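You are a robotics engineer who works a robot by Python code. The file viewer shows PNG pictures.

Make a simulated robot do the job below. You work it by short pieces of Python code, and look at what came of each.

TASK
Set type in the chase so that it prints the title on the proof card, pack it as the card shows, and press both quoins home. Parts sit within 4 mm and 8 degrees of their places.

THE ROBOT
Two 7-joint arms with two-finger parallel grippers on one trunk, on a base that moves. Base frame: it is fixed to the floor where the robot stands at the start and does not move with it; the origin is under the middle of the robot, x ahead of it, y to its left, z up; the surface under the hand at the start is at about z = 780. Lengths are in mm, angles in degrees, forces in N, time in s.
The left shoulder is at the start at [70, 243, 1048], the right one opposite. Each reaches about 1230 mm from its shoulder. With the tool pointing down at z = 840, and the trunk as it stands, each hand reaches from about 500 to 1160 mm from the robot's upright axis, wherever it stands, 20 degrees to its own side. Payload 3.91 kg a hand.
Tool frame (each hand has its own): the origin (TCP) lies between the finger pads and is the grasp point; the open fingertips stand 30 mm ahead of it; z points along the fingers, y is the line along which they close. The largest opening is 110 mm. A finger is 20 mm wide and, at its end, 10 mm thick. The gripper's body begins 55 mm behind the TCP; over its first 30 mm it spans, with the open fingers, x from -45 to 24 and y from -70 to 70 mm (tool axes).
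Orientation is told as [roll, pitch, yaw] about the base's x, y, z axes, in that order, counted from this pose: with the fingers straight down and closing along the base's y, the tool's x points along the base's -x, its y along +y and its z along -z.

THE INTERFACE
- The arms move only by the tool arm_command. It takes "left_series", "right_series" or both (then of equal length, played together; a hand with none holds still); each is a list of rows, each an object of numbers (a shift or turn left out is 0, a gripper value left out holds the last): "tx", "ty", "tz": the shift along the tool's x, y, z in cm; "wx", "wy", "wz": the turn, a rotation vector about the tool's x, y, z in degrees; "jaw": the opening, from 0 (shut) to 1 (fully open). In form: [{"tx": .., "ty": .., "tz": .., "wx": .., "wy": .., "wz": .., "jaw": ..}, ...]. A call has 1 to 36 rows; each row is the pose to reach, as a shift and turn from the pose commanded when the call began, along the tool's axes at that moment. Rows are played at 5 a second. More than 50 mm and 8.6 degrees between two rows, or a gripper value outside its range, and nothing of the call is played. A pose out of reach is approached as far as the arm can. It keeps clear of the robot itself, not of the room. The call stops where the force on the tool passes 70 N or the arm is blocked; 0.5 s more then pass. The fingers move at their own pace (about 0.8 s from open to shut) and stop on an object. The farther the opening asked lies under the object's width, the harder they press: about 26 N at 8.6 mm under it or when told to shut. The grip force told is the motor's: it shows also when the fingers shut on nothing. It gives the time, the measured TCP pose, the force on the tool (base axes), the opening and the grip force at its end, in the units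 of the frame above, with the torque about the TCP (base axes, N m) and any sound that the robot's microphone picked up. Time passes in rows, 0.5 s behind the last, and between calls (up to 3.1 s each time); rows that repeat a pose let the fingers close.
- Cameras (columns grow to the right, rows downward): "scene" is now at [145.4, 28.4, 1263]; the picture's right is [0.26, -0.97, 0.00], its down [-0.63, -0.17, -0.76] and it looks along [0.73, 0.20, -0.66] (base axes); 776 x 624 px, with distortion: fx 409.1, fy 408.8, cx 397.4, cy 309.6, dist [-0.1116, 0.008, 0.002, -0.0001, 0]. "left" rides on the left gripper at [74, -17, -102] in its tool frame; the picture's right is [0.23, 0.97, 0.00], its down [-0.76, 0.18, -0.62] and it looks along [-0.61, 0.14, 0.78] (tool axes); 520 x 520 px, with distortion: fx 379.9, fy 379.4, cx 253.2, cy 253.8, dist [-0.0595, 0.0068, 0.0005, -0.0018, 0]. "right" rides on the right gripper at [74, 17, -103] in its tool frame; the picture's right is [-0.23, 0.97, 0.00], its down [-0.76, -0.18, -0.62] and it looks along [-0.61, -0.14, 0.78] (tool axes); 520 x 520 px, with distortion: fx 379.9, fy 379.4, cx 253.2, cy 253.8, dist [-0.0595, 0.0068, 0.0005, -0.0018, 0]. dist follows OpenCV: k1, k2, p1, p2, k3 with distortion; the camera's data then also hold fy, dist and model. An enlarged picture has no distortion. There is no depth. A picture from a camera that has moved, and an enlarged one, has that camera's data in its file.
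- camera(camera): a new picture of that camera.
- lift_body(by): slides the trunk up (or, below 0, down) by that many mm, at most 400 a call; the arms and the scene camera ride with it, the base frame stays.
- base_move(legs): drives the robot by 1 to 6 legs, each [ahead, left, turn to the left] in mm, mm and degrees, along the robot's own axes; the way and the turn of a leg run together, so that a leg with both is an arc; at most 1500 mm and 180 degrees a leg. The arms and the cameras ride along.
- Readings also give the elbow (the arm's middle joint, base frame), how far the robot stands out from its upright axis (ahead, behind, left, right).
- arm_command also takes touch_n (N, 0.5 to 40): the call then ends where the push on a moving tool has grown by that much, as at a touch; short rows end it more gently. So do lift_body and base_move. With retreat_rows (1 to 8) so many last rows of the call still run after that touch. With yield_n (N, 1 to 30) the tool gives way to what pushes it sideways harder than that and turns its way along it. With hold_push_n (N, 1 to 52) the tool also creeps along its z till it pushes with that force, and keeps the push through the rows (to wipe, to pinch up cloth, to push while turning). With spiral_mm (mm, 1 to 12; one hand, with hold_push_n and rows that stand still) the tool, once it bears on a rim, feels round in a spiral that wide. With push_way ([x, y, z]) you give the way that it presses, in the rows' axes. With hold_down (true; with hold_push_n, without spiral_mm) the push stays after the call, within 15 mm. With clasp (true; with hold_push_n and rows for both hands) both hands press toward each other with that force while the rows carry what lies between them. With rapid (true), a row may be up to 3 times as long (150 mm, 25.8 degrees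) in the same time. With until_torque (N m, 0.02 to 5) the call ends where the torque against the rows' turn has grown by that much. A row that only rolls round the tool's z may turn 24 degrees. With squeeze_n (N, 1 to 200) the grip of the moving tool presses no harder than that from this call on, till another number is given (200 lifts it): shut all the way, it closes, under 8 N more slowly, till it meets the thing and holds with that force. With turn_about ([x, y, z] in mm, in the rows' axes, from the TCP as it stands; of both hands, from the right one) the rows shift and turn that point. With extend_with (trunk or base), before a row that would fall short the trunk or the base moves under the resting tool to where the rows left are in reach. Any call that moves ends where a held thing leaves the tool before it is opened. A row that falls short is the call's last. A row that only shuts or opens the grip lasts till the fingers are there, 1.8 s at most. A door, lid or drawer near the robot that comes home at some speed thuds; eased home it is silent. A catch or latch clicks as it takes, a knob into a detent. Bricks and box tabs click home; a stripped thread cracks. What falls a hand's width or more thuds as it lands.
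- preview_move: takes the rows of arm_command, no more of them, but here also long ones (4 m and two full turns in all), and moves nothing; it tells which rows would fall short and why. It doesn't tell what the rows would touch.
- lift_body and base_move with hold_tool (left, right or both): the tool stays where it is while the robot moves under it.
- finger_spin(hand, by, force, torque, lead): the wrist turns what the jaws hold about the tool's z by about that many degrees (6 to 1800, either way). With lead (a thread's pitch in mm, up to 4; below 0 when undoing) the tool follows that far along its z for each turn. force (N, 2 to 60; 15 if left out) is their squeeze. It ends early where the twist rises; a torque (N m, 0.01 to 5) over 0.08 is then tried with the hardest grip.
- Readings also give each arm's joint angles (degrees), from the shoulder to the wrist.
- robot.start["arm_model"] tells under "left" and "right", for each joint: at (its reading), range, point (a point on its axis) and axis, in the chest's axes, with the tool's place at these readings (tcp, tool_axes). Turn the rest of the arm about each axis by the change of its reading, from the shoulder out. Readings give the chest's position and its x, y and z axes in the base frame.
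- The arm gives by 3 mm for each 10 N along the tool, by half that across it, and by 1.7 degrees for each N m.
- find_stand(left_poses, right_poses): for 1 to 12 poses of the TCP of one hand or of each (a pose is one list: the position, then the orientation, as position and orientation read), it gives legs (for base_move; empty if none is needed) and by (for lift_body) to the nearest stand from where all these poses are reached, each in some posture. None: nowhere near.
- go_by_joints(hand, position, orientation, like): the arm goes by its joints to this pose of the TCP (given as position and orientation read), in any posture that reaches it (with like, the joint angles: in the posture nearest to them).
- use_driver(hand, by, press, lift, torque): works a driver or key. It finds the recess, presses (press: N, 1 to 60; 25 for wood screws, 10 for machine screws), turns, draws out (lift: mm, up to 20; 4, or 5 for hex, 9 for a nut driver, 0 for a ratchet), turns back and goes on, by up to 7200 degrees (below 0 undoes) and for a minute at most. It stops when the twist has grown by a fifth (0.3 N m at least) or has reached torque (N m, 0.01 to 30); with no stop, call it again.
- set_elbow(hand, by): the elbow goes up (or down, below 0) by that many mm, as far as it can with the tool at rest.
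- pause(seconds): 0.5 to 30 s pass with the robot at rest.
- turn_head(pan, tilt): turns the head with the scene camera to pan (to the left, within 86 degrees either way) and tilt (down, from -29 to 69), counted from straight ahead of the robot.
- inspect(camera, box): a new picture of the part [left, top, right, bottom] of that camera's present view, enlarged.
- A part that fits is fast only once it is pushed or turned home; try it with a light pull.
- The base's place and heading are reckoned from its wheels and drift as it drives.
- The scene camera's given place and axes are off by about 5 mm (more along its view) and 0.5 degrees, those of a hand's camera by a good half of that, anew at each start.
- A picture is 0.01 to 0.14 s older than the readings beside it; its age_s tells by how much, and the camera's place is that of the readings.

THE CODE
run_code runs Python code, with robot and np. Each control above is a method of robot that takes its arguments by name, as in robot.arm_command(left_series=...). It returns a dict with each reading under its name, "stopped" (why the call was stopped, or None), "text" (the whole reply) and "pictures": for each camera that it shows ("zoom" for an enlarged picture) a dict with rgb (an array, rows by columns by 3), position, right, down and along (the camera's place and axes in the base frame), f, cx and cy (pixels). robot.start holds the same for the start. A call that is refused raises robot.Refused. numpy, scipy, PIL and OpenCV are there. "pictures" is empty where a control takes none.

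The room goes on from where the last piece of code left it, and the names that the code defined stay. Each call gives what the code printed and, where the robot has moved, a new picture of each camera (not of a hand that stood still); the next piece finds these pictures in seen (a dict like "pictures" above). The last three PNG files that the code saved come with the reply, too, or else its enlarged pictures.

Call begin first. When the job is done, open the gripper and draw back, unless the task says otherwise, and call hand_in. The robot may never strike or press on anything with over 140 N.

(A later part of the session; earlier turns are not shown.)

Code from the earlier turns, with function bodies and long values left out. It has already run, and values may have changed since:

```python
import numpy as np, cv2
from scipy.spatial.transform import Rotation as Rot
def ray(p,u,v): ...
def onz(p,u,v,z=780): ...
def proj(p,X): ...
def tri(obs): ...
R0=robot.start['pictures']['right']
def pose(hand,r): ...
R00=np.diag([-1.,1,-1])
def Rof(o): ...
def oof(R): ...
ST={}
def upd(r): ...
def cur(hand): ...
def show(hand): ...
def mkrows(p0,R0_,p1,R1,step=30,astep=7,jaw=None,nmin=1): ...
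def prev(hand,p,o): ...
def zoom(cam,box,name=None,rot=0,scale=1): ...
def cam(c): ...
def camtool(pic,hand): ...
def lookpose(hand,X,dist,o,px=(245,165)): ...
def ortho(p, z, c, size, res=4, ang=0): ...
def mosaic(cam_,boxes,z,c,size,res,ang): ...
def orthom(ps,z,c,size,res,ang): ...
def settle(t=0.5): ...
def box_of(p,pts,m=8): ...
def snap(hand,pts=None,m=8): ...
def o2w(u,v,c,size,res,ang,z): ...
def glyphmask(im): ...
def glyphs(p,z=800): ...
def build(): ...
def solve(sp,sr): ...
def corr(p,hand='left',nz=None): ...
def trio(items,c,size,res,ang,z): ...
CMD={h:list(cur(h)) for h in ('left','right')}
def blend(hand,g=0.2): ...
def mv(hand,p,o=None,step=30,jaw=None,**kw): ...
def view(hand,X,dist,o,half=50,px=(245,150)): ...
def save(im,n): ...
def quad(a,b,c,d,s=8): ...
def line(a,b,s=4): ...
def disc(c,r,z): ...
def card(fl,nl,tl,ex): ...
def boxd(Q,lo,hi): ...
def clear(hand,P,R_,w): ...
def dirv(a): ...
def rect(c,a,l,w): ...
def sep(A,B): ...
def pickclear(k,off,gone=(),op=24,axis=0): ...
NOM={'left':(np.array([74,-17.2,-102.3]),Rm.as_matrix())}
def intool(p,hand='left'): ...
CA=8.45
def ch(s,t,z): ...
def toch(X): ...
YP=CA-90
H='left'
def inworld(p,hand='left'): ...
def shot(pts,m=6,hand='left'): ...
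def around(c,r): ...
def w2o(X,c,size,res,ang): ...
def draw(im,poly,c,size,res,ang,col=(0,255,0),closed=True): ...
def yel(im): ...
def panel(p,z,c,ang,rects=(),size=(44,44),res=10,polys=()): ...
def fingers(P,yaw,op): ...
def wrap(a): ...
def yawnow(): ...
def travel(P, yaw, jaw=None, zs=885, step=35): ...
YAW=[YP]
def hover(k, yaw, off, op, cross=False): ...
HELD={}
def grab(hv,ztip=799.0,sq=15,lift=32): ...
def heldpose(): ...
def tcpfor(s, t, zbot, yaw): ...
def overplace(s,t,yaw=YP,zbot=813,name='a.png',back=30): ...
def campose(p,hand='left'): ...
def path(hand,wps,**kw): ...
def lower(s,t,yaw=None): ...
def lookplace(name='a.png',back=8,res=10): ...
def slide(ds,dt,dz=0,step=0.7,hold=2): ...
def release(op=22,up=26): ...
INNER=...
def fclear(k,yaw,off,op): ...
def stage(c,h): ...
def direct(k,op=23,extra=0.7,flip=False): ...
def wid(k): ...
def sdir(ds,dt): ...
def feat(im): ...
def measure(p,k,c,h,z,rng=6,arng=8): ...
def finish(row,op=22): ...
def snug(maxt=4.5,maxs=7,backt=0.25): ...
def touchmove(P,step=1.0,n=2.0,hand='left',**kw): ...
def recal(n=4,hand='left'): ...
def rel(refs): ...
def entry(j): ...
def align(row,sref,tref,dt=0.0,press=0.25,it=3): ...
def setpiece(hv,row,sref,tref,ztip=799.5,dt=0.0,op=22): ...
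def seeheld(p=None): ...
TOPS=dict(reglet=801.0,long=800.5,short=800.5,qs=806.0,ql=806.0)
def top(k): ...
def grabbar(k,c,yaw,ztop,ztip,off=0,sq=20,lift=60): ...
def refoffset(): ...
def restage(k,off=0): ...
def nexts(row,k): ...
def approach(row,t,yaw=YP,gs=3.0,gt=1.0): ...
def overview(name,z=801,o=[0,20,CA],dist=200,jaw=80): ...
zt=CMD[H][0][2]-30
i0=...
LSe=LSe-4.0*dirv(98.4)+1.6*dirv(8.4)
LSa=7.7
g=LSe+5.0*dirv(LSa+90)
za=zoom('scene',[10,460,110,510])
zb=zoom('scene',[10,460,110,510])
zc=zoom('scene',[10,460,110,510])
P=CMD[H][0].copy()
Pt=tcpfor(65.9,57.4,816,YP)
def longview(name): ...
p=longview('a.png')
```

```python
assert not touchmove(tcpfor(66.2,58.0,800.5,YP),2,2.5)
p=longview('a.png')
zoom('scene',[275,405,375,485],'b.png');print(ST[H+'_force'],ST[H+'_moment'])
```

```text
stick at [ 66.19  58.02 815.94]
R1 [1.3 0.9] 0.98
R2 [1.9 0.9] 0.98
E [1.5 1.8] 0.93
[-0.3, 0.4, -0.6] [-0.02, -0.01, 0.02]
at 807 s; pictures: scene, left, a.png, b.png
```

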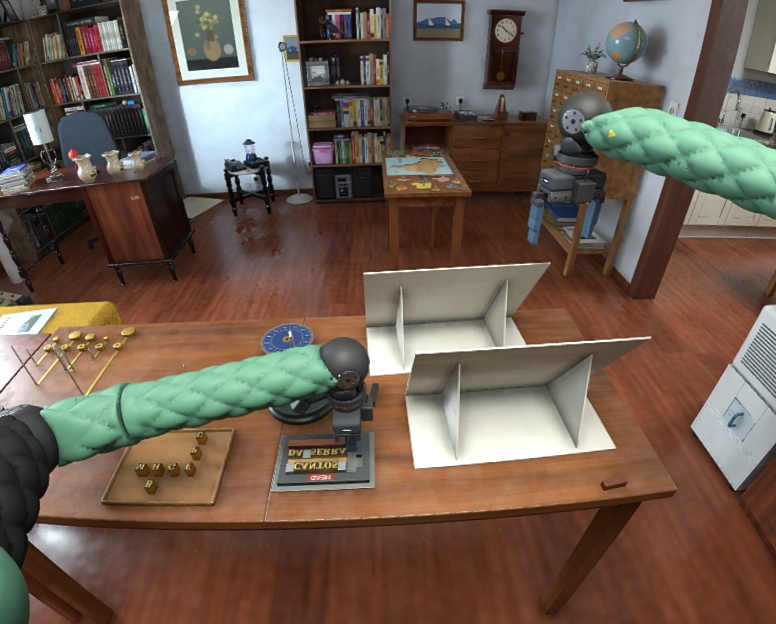

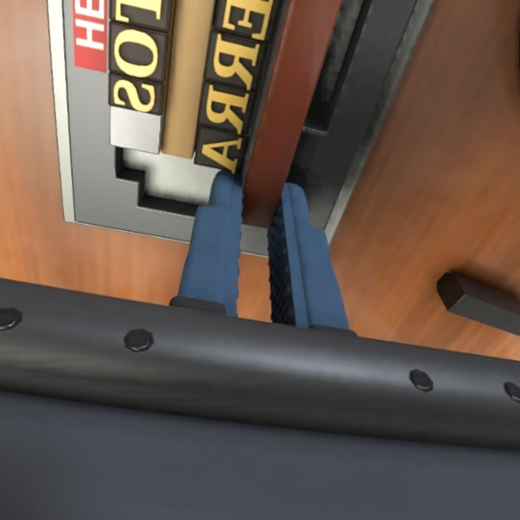

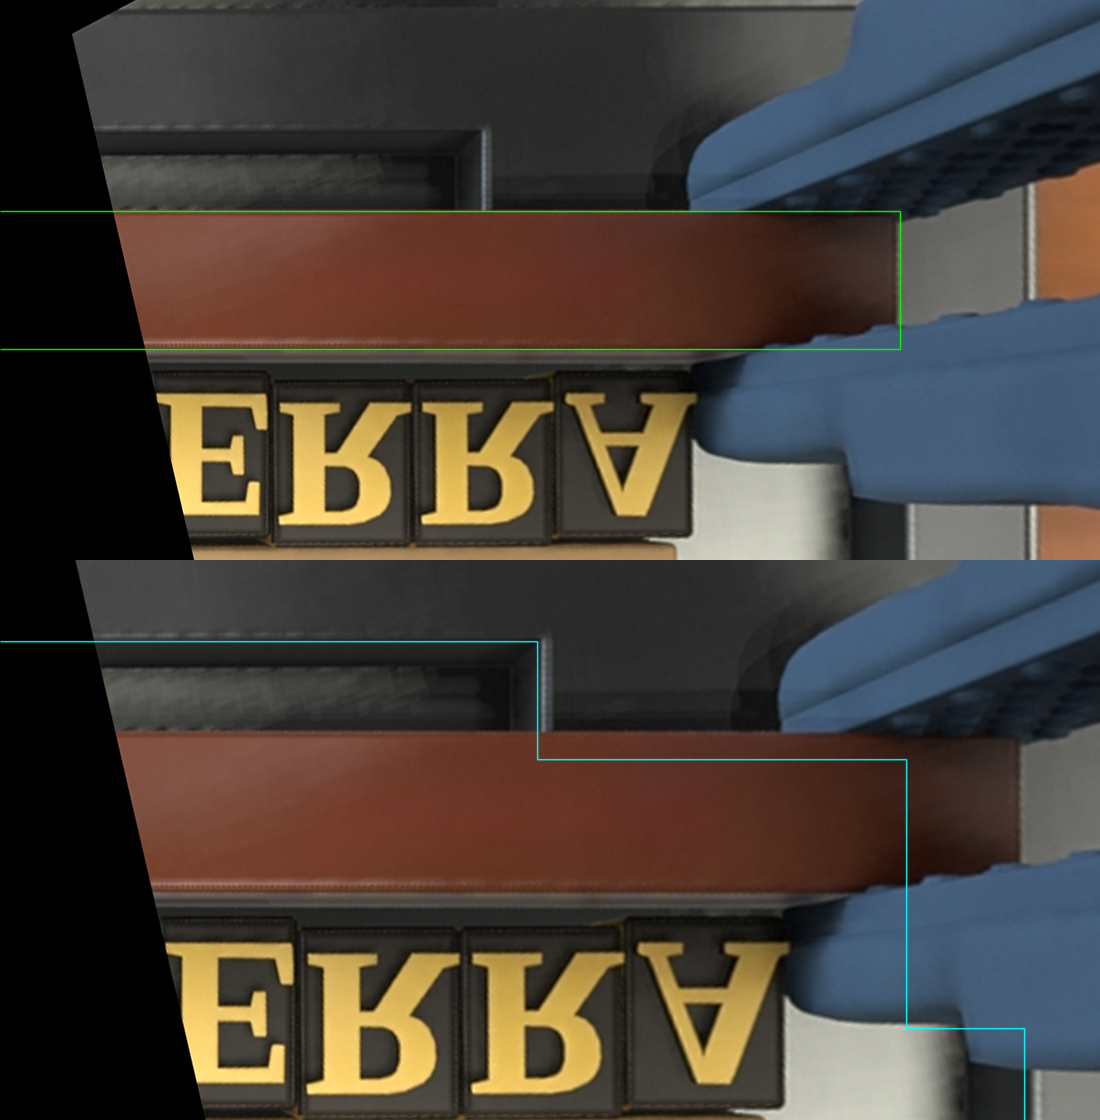

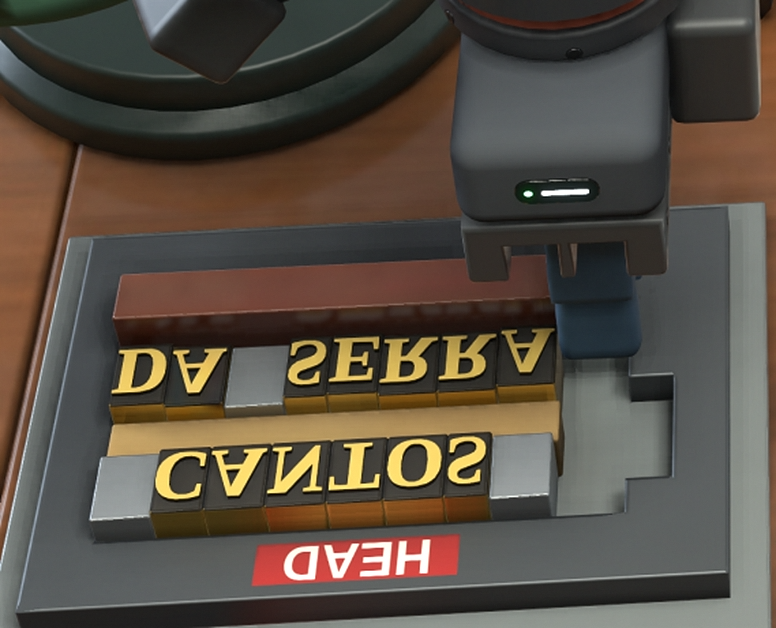

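```python
path(H,[(tcpfor(66.7,58.3,800.5,YP),None,1)],hold=1,quiet=True,g=0)
hit=touchmove(tcpfor(66.7,58.3,791.5,YP),0.6,2);print(hit,heldpose()[0][2]-15.4,ST[H+'_force'],ST[H+'_moment'])
p=longview('a.png')
zoom('scene',[275,405,375,485],'b.png')
```

```text
touch after 3.4 (read 3.3)
True 797.1777026181268 [0.4, -0.4, -0.2] [0.07, -0.01, 0.0]
stick at [ 66.69  58.32 812.58]
R1 [1.  0.6] 0.99
R2 [1.7 0.6] 0.98
E [1.3 1.5] 0.86
at 809 s; pictures: scene, left, a.png, b.png
```

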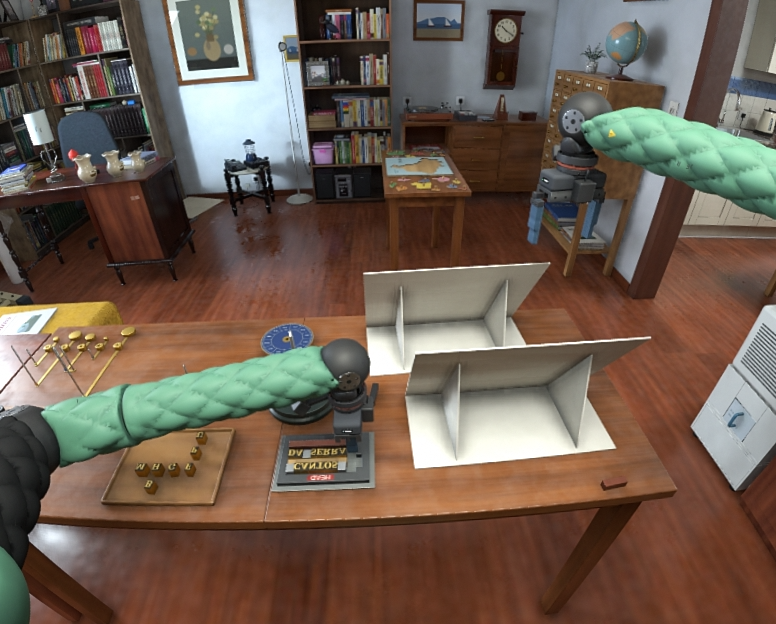

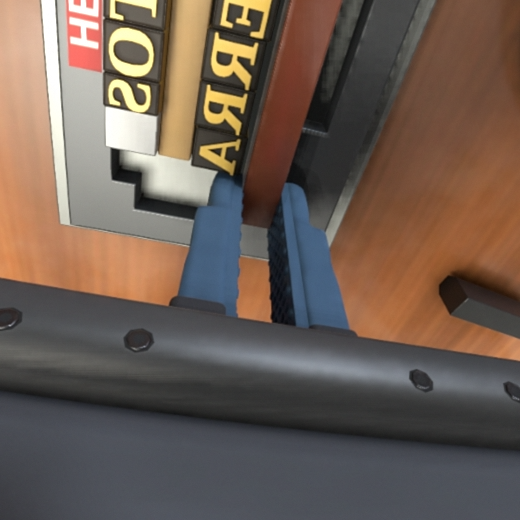

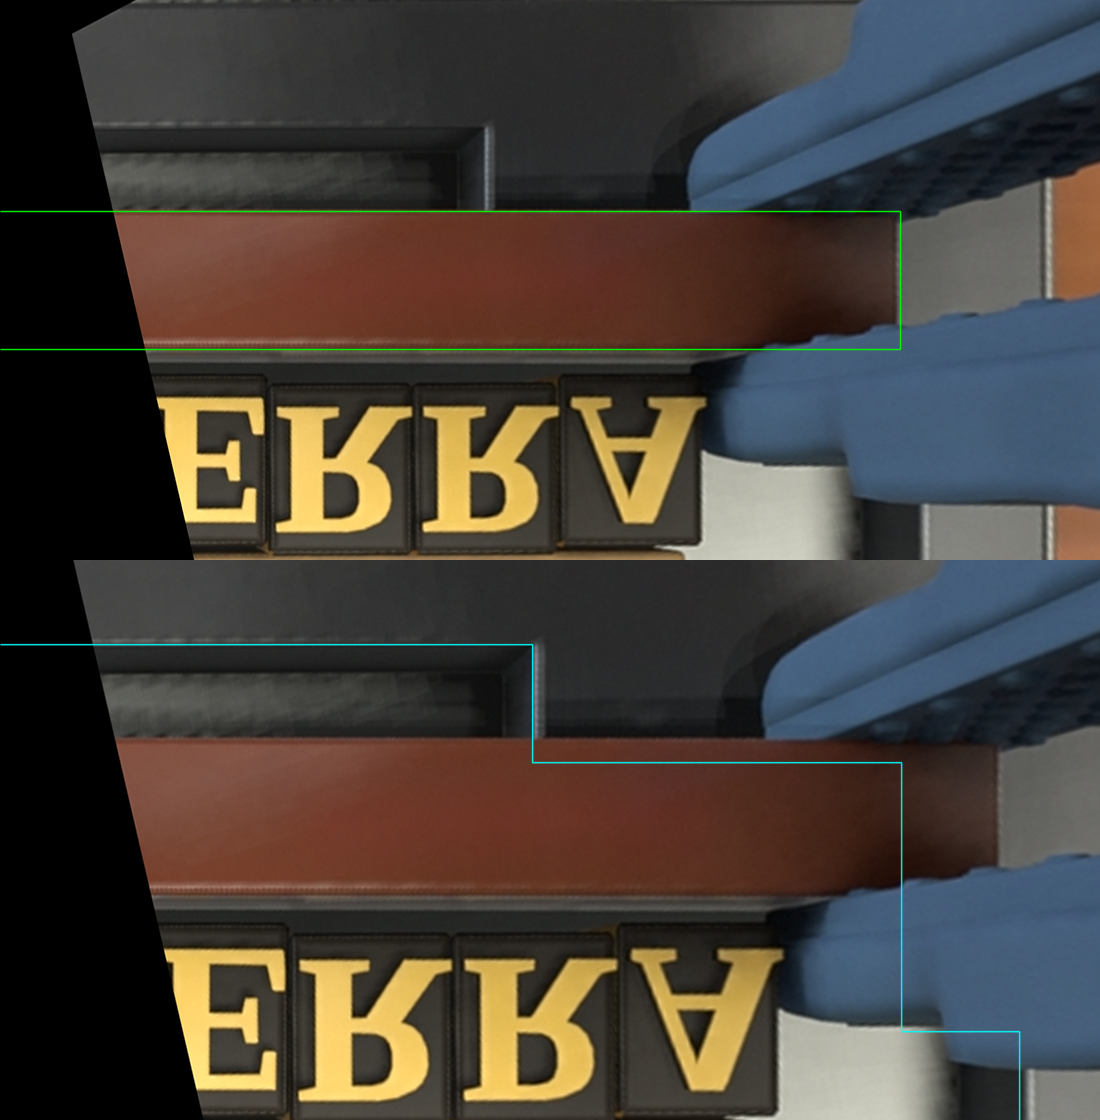

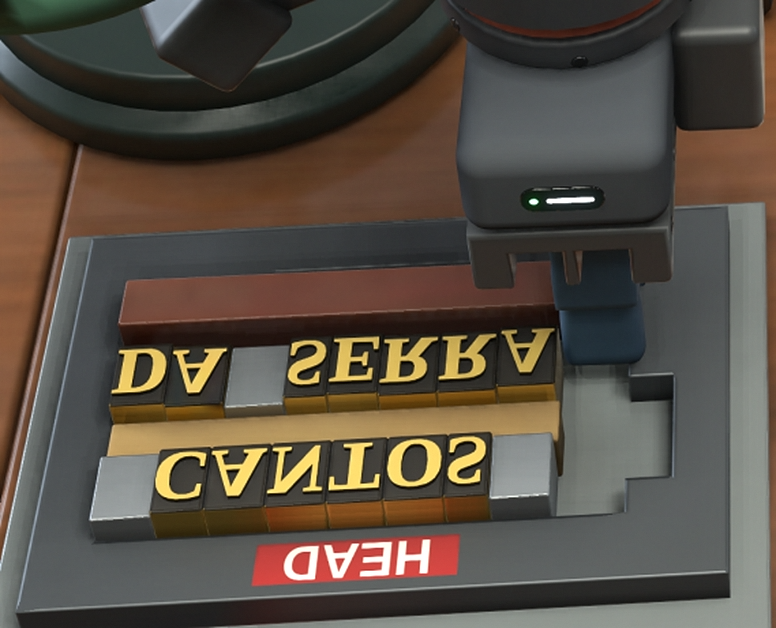

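```python
def ft(n=6):
    Fs=[];Ms=[]
    for i in range(n):
        settle(0.5);Fs.append(ST[H+'_force']);Ms.append(ST[H+'_moment'])
    F=np.mean(Fs,0);M=np.mean(Ms,0)
    print('  F(s,t,z)',np.array([F@dirv(CA-90),F@dirv(CA),F[2]]),'M(s,t,z)',np.round([M@dirv(CA-90),M@dirv(CA),M[2]],3).tolist())
ft();slide(0,0,-0.6);ft();slide(0,0,1.4);ft()
```

```text
F(s,t,z) [ 0.29 -0.09  0.07] M(s,t,z) [-0.012, 0.02, -0.002]
  slide 0 0 -0.6 F(s,t,z) [-0.35  0.36  0.2 ]
  F(s,t,z) [-0.32 -0.34 -0.17] M(s,t,z) [0.001, 0.029, -0.007]
  slide 0 0 1.4 F(s,t,z) [-0.07 -0.49  0.3 ]
  F(s,t,z) [-0.04  0.07  0.13] M(s,t,z) [0.005, -0.014, -0.003]
at 820 s; pictures: scene
```

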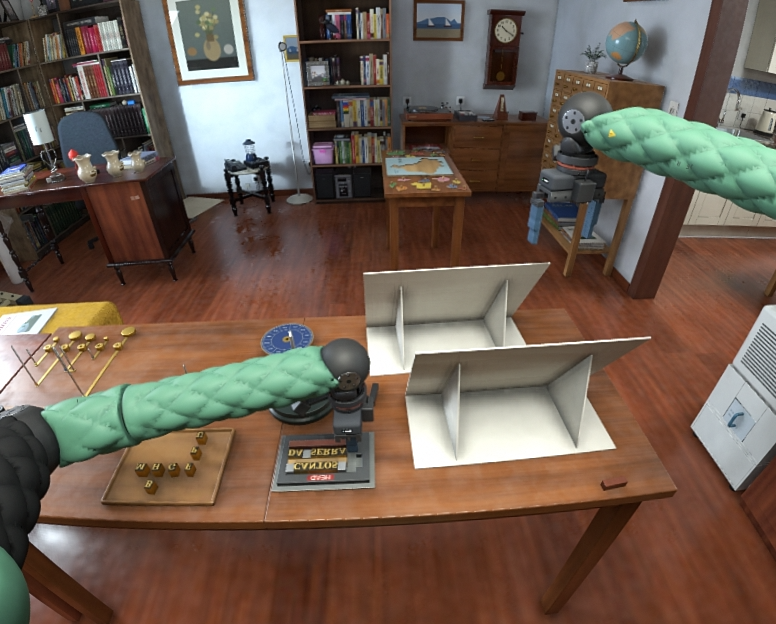

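```python
slide(0,0,0.8,hold=0);slide(0.8,0,0)
c0=toch(heldpose()[0])
hit=touchmove(tcpfor(c0[0],c0[1],792,YP),0.6,2);print(hit,heldpose()[0][2]-15.4);ft(4)
p=longview('a.png')
zoom('scene',[275,405,375,485],'b.png')
```

```text
slide 0 0 0.8 F(s,t,z) [ 0.01  0.1  -0.2 ]
  slide 0.8 0 0 F(s,t,z) [ 0.89 -0.13 -0.5 ]
    touch after 3.1 (read 2.9)
True 795.6323692847934
  F(s,t,z) [ 0.09 -0.06 -0.35] M(s,t,z) [-0.006, -0.024, 0.0]
stick at [ 67.48  58.33 811.03]
R1 [1.2 1.1] 0.99
R2 [1.7 1.2] 0.98
E [1.6 2. ] 0.83
at 825 s; pictures: scene, a.png, b.png
```

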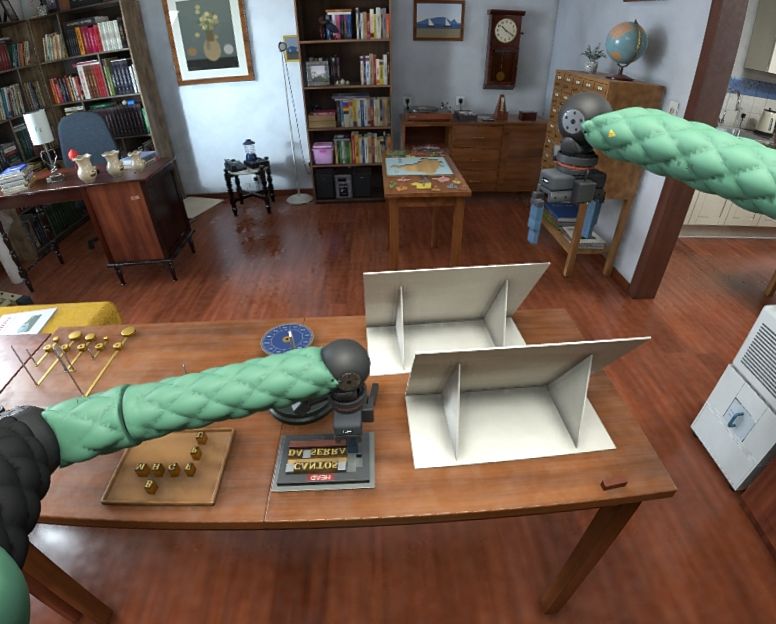

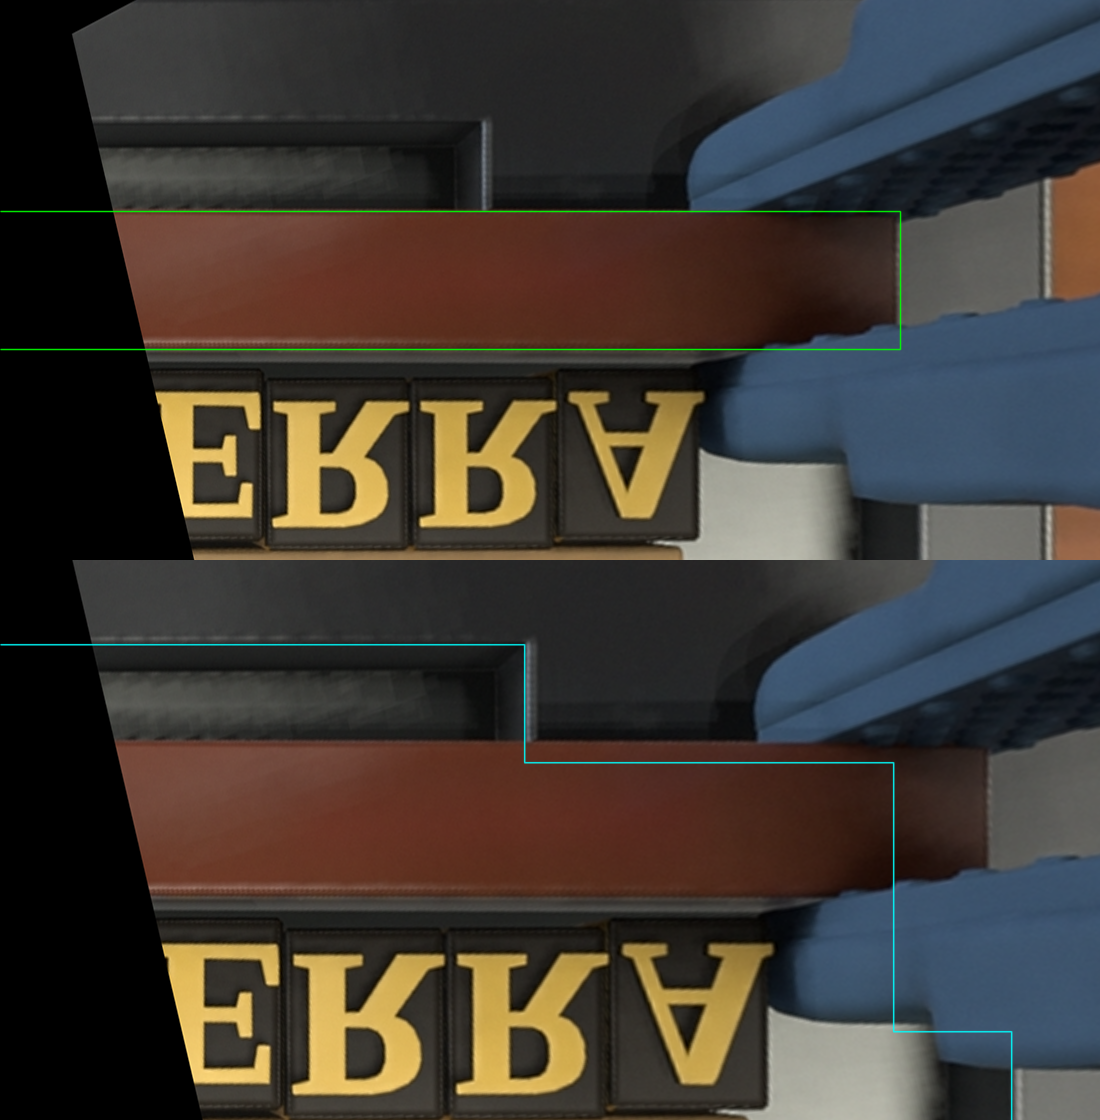

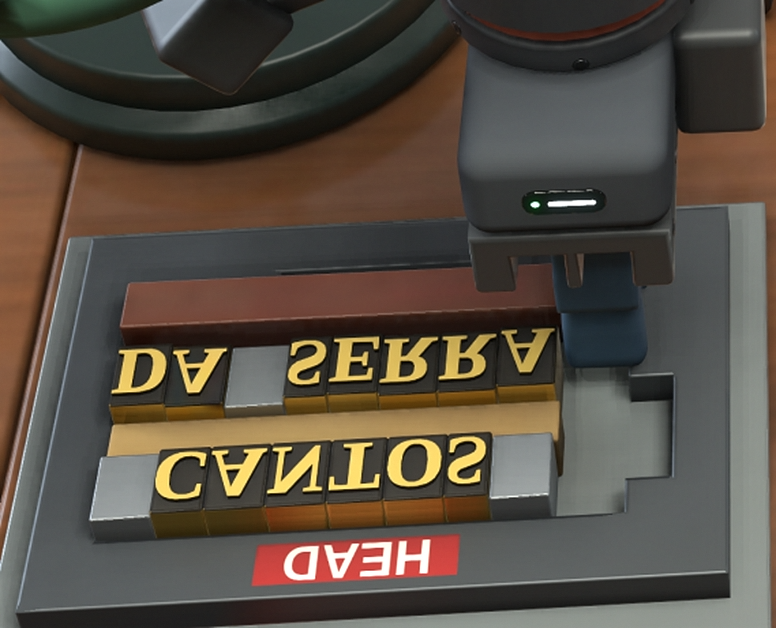

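```python
slide(0,0,0.2,hold=0)
c0=toch(heldpose()[0])
h1=touchmove(CMD[H][0]+sdir(3,0),0.3,2.5);c1=toch(heldpose()[0]);ft(2)
h2=touchmove(CMD[H][0]+sdir(-4,0),0.3,2.5);c2=toch(heldpose()[0]);ft(2)
print(h1,h2,c0,c1,c2)
```

```text
slide 0 0 0.2 F(s,t,z) [-0.39 -1.26 -0.6 ]
    touch after 1.1 (read -1.6)
  F(s,t,z) [ 0.03 -0.46  0.15] M(s,t,z) [-0.026, 0.029, 0.025]
  F(s,t,z) [ 0.71 -0.36  0.55] M(s,t,z) [-0.028, 0.05, -0.02]
True False [ 67.48  58.33 811.23] [ 68.56  58.33 811.23] [ 64.56  58.33 811.23]
at 832 s; pictures: scene
```

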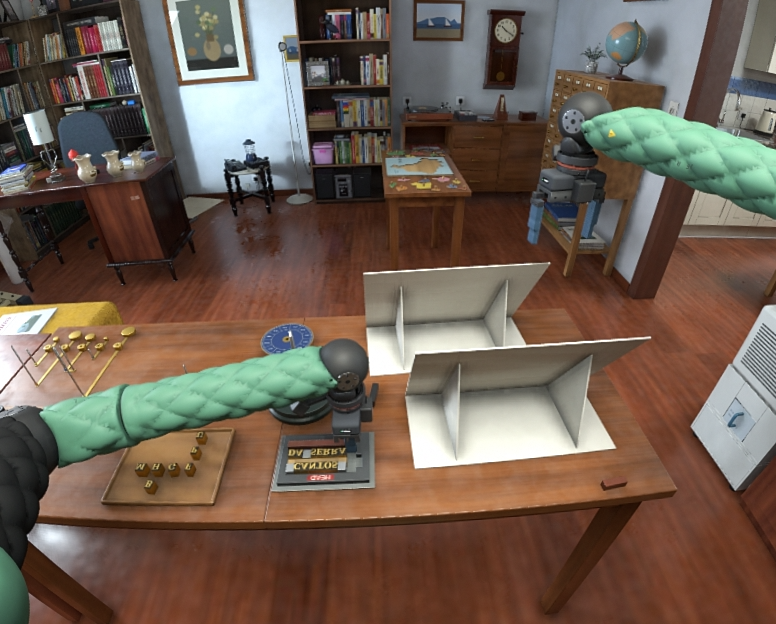

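```python
slide(2.5,0,0.0,hold=0)
touchmove(CMD[H][0]+sdir(3,0),0.3,2.5);ft(3)
slide(-0.3,0,0.2)
def tilt_about(pt,axis,deg,n=4,dz=0):
    P,R_=CMD[H];wps=[]
    for i in range(1,n+1):
        Q=Rot.from_rotvec(np.array(axis)*deg*i/n,degrees=True).as_matrix()
        wps.append((pt+Q@(P-pt)+[0,0,dz*i/n],Q@R_,5))
    return path(H,wps,hold=2,quiet=True,g=0)
P,R_=CMD[H];piv=P+R_@np.array([-5,0,32.])
# negative turn about t lowers the left (-s) end
print('left end dz',(Rot.from_rotvec(dirv(CA)*-2.5,degrees=True).as_matrix()@(-130*dirv(CA-90)))[2])
tilt_about(piv,dirv(CA),-2.5,dz=0.5);ft(4)
zoom('scene',[275,405,375,485],'b.png')
```

```text
slide 2.5 0 0.0 F(s,t,z) [ 0.24 -0.44 -0.4 ]
    touch after 2.3 (read -0.3)
  F(s,t,z) [-0.67  0.03  1.1 ] M(s,t,z) [0.008, 0.097, 0.027]
  slide -0.3 0 0.2 F(s,t,z) [ 0.85  0.28 -0.1 ]
left end dz -5.67052035749368
  F(s,t,z) [-0.3   0.2   1.05] M(s,t,z) [-0.006, 0.165, -0.038]
at 841 s; pictures: scene, b.png
```

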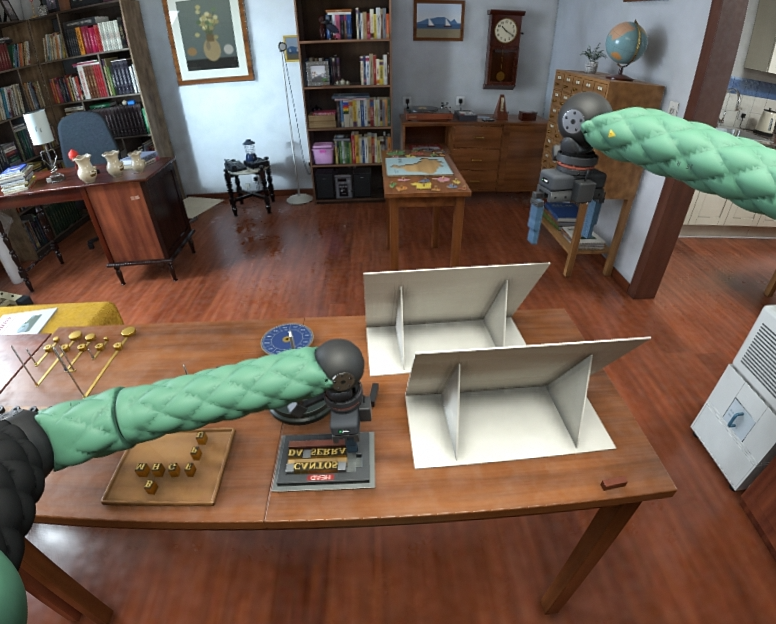

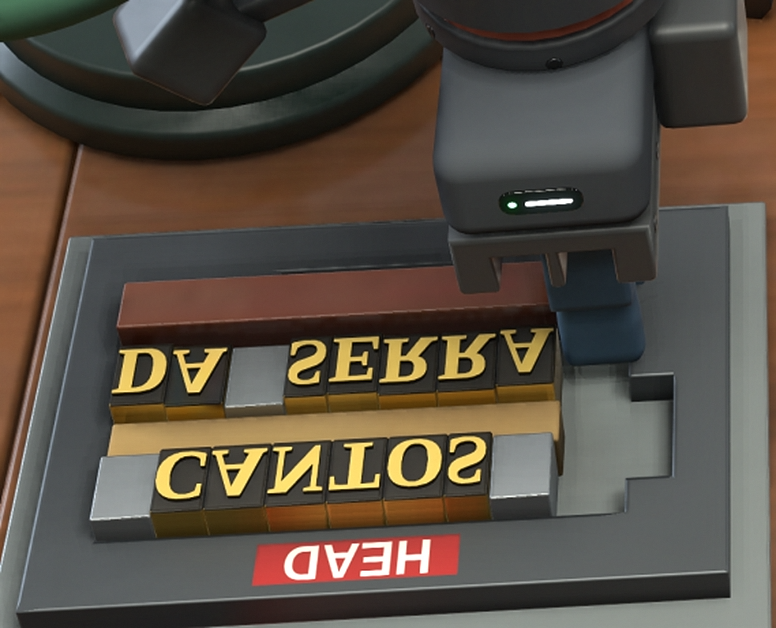

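```python
def ft(n=4,pr=True):
    Fs=[];Ms=[]
    for i in range(n):
        settle(0.5);Fs.append(ST[H+'_force']);Ms.append(ST[H+'_moment'])
    F=np.mean(Fs,0);M=np.mean(Ms,0)
    F=np.array([F@dirv(CA-90),F@dirv(CA),F[2]]);M=np.array([M@dirv(CA-90),M@dirv(CA),M[2]])
    if pr: print('  F(s,t,z)',F,'M(s,t,z)',np.round(M,3).tolist())
    return F,M
for i in range(6):
    path(H,[(CMD[H][0]+sdir(0.5,0),None,1)],quiet=True,g=0);F,M=ft(3)
    if M[1]<0.04 or F[0]<-3: break
zoom('scene',[275,405,375,485],'b.png')
```

```text
F(s,t,z) [ 0.05 -0.11  1.37] M(s,t,z) [-0.006, 0.166, -0.04]
  F(s,t,z) [0.31 0.26 0.13] M(s,t,z) [0.005, -0.038, 0.0]
at 845 s; pictures: scene, b.png
```

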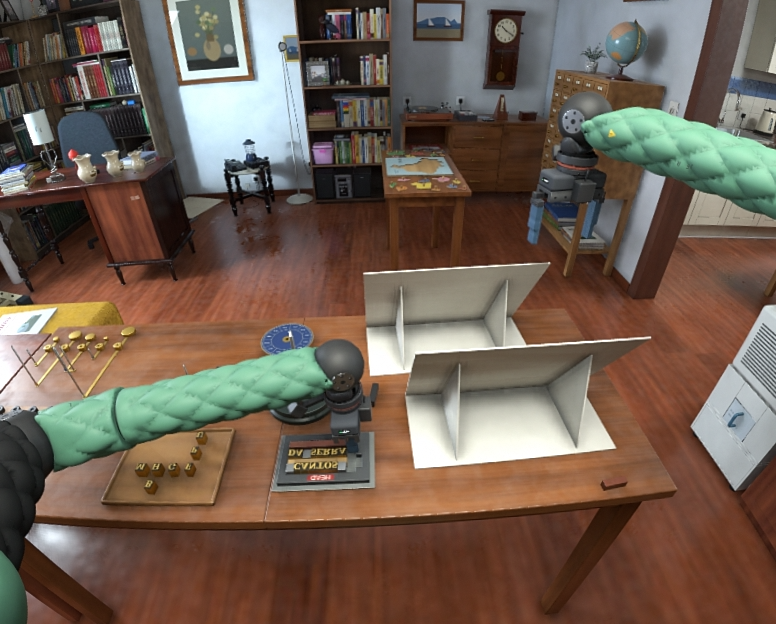

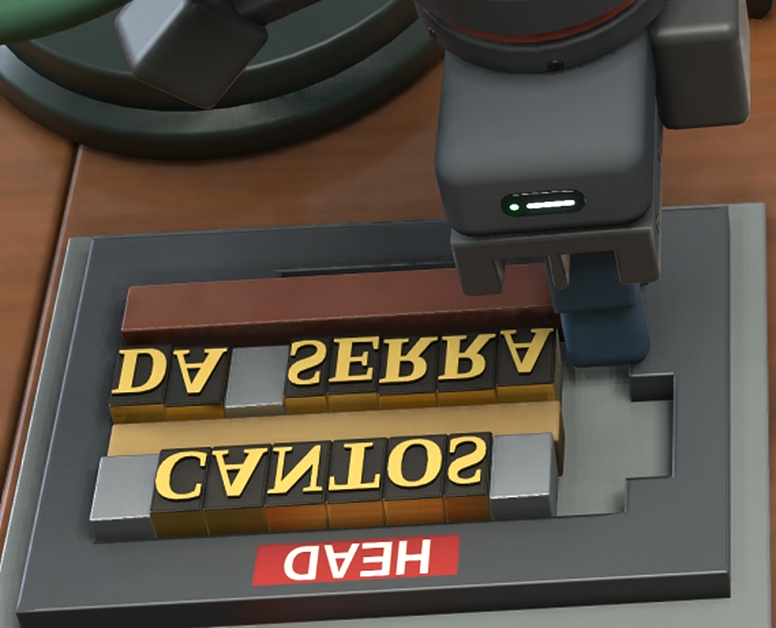

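```python
P,R_=CMD[H];piv=P+R_@np.array([-5,0,32.])
tilt_about(piv,dirv(CA),-2.0,dz=0.2);ft(3)
for i in range(5):
    path(H,[(CMD[H][0]+[0,0,-0.4],None,1)],quiet=True,g=0);F,M=ft(2)
    if F[2]>1.5: break
za=zoom('scene',[275,405,375,485],'a.png')
```

```text
F(s,t,z) [-0.55 -0.09  0.1 ] M(s,t,z) [-0.0, -0.024, 0.003]
  F(s,t,z) [-0.21  0.28 -0.25] M(s,t,z) [-0.016, -0.008, 0.015]
  F(s,t,z) [-0.69 -0.25  0.15] M(s,t,z) [0.022, 0.012, -0.015]
  F(s,t,z) [-0.23 -0.22  0.  ] M(s,t,z) [0.003, -0.011, 0.01]
  F(s,t,z) [-0.59  0.09  0.65] M(s,t,z) [0.038, -0.016, 0.005]
  F(s,t,z) [-0.07 -0.45  4.2 ] M(s,t,z) [-0.005, -0.035, -0.03]
at 855 s; pictures: scene, a.png
```

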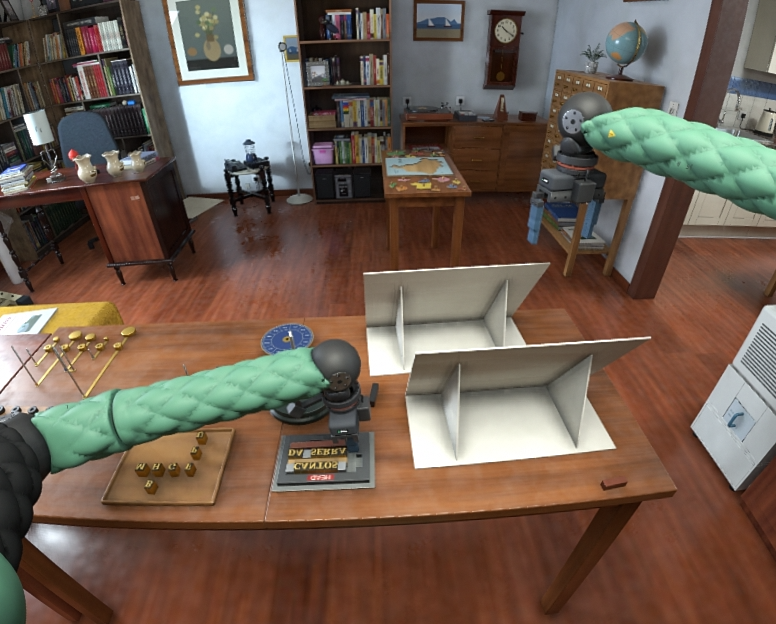

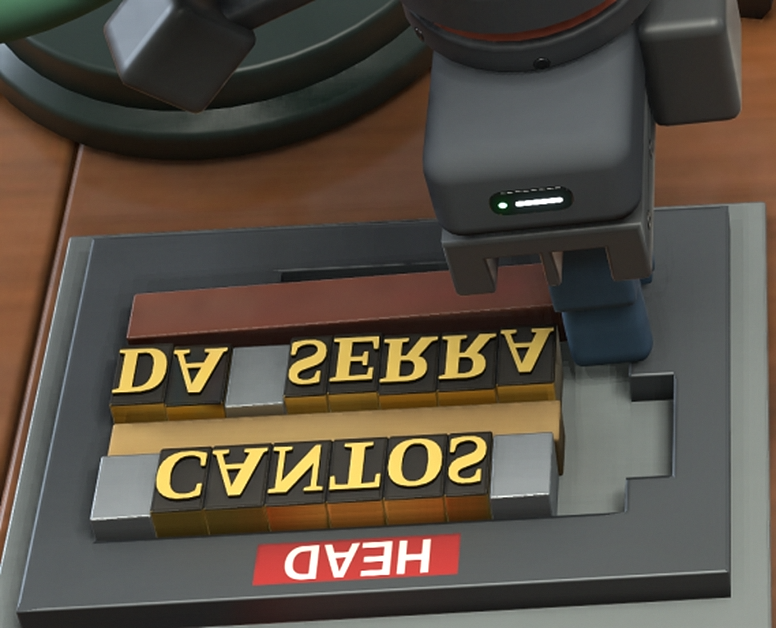

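```python
slide(0,0,0.8,hold=0)
for i in range(7):
    path(H,[(CMD[H][0]+sdir(-0.4,0),None,1)],quiet=True,g=0);F,M=ft(2)
    if F[0]>1.5: break
print('left steps',i+1)
slide(0.3,0,0,hold=0)
for i in range(10):
    path(H,[(CMD[H][0]+[0,0,-0.4],None,1)],quiet=True,g=0);F,M=ft(2)
    if F[2]>2: break
print('down steps',i+1)
za=zoom('scene',[275,405,375,485],'a.png')
```

```text
slide 0 0 0.8 F(s,t,z) [-0.22  0.54  0.9 ]
  F(s,t,z) [-0.22  0.54 -0.65] M(s,t,z) [-0.032, -0.01, -0.01]
  F(s,t,z) [ 0.69 -0.46 -0.25] M(s,t,z) [0.026, -0.029, 0.035]
  F(s,t,z) [-0.28 -0.16 -0.3 ] M(s,t,z) [0.001, -0.025, -0.015]
  F(s,t,z) [ 1.96 -0.44  0.45] M(s,t,z) [0.001, 0.01, -0.025]
left steps 4
  slide 0.3 0 0 F(s,t,z) [2.99 0.37 0.9 ]
  F(s,t,z) [ 1.6  -0.44  0.55] M(s,t,z) [-0.005, 0.001, -0.015]
  F(s,t,z) [ 2.31 -0.44 -0.25] M(s,t,z) [0.003, -0.046, -0.02]
  F(s,t,z) [-0.2   0.33  1.25] M(s,t,z) [0.03, 0.001, 0.02]
  F(s,t,z) [ 0.32 -0.25  1.45] M(s,t,z) [0.033, 0.015, 0.02]
  F(s,t,z) [ 0.24 -0.09  1.45] M(s,t,z) [0.006, 0.009, -0.005]
  F(s,t,z) [-0.29 -0.26  4.05] M(s,t,z) [0.021, 0.002, 0.015]
down steps 6
at 869 s; pictures: scene, a.png
```

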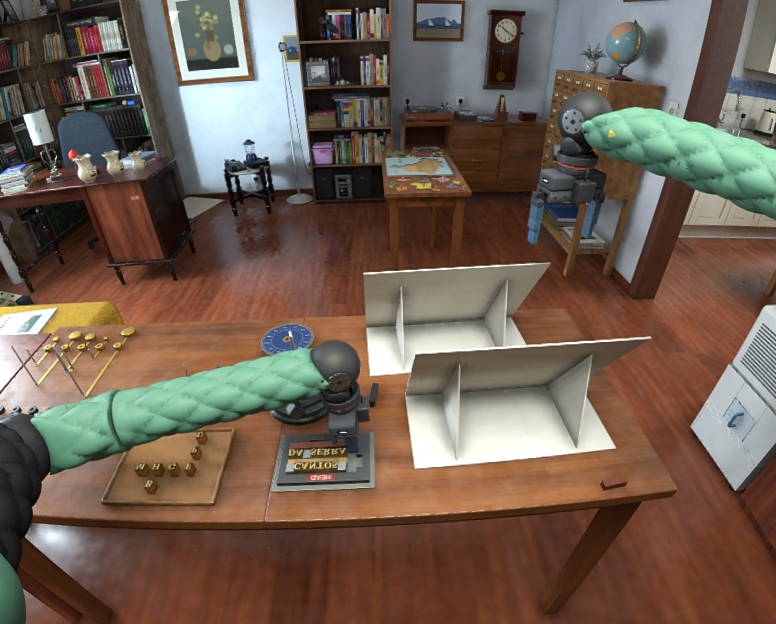

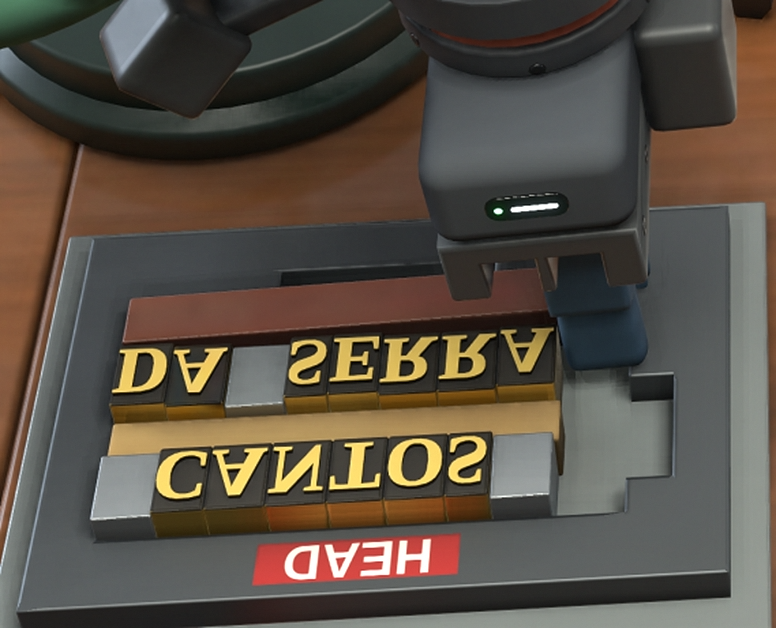

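```python
slide(0.2,0,0.4,hold=0)
P=CMD[H][0].copy()
r=path(H,[(P,None,5,17.5)],hold=3,quiet=True,g=0);print(ST[H+'_grip_width'])
path(H,[(P+[1*dirv(CA-90)[0],1*dirv(CA-90)[1],14],None,4),(P+[0,0,50],[0,0,YP],10)],quiet=True);HELD.clear()
za=zoom('scene',[275,405,375,485],'a.png')
OV=overview('b.png',jaw=105)
```

```text
slide 0.2 0 0.4 F(s,t,z) [-0.26 -0.37  2.9 ]
17.8
at 876 s; pictures: scene, left, a.png, b.png
```

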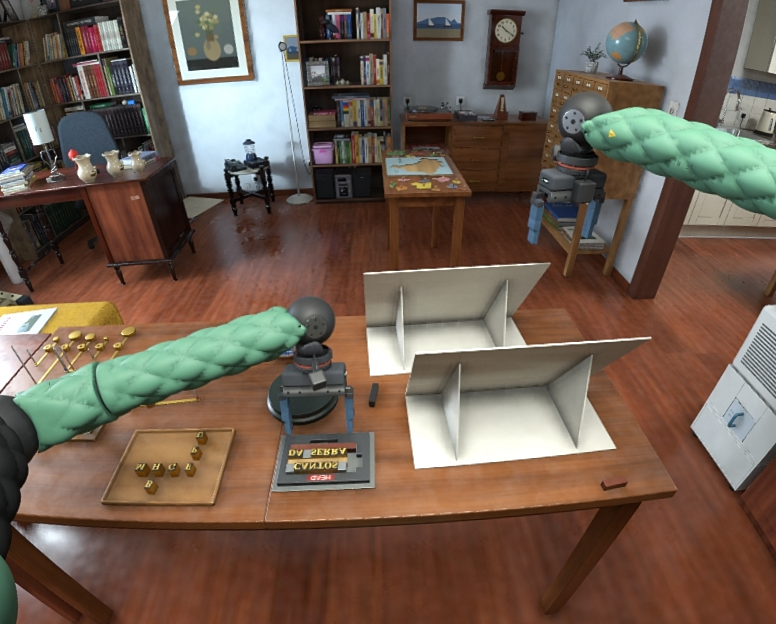

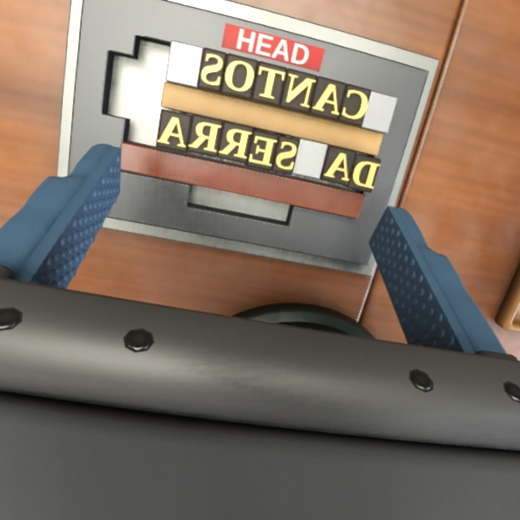

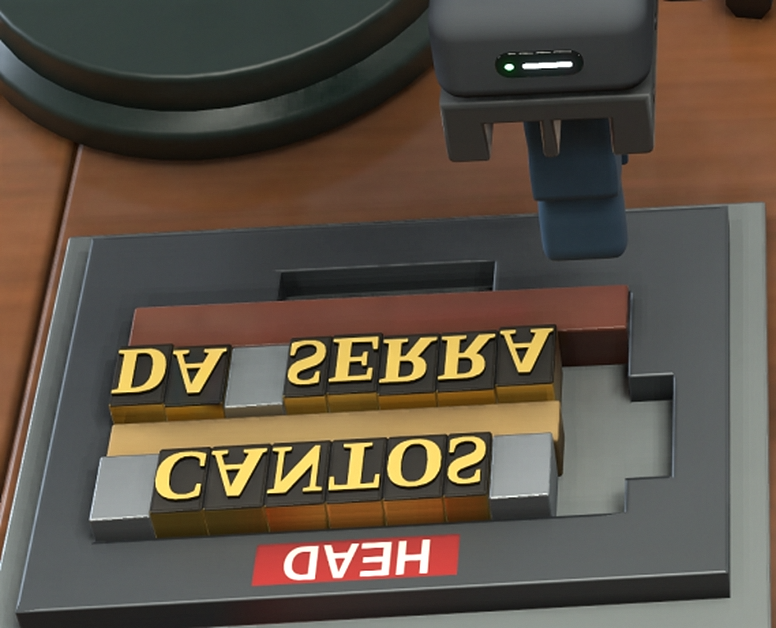

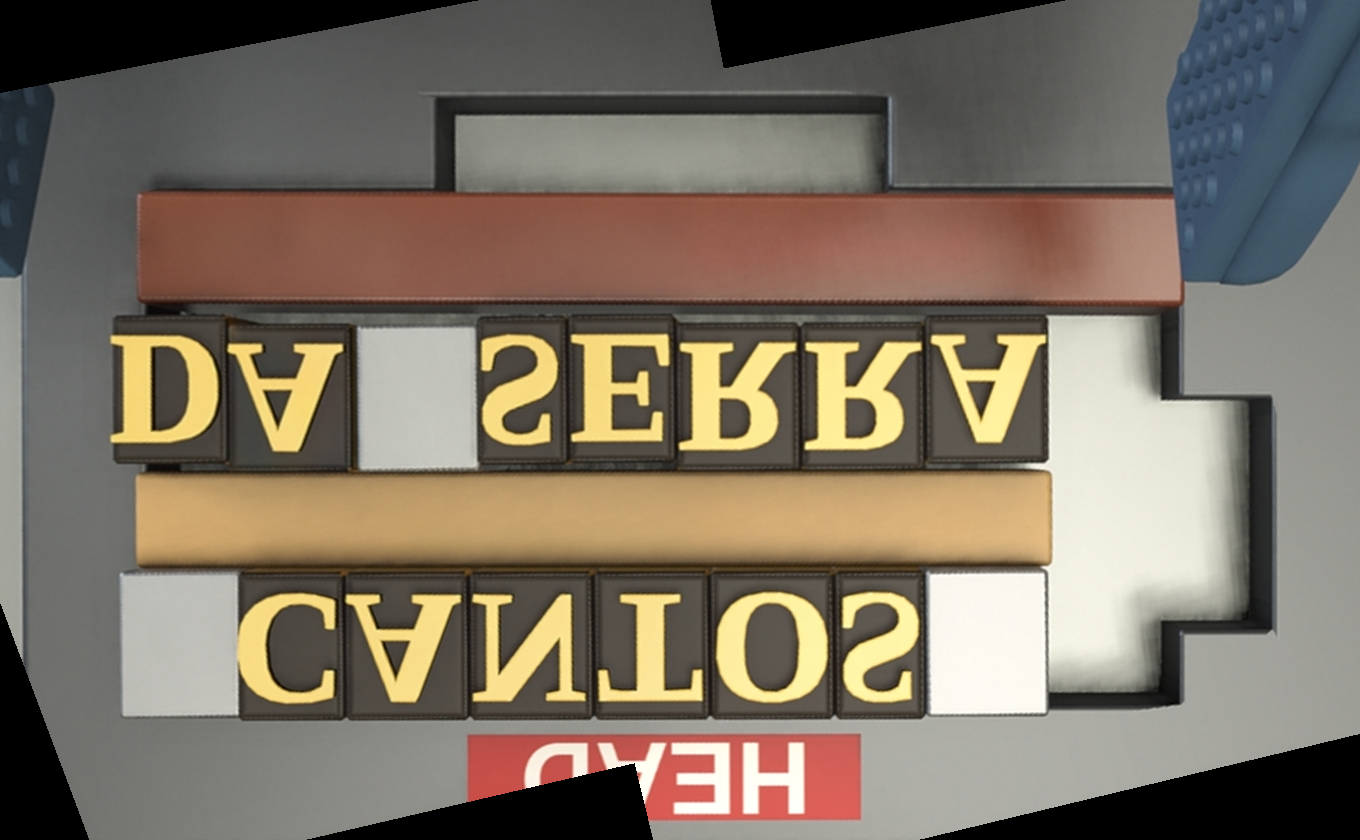

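```python
mv('left',[580,450,930],[0,0,CA],jaw=30,quiet=True);YAW[0]=CA;YAWL=CA
CMD['right']=list(cur('right'))
NOM['right']=(np.array([74,17.2,-102.5]),(R00.T@np.stack([R0['right'],R0['down'],R0['along']],1)))
u,_,vt=np.linalg.svd(NOM['right'][1]);NOM['right']=(NOM['right'][0],u@vt)
FR1=cam('right')
wps=[([560,-370,1180],[0,0,-80],30),([570,-370,960],[0,0,-80],25)]
path('right',wps,preview=True)
path('right',wps[:1]);path('right',wps[1:])
recal(4,'right')
SSc=np.array([600,-365,796.])
p=shot(around(SSc,50),2,'right')
save(panel(p,796,SSc,0,[],size=(100,100),res=8),'a.png')
```

```text
every row is in reach
right p [558.4, -371.2, 1182.3] o [-0.1, 0.0, -80.2] F [-1.0, 0.4, 0.0] w 110.0 ff 0.0 j [99.2, 75.2, -84.7, 129.7, -79.3, 99.2, -44.4] elb [242.5, -757.1, 1286.1] stop None
right p [570.1, -368.4, 961.9] o [-0.1, 0.0, -80.1] F [0.3, 0.1, -0.2] w 110.0 ff 0.1 j [84.2, 74.3, -96.4, 128.7, -99.0, 81.6, -44.7] elb [253.4, -751.5, 1233.6] stop None
  recal [-0.25  0.39 -0.15] [0.55 0.58 0.59]
at 888 s; pictures: scene, right, left, a.png
```

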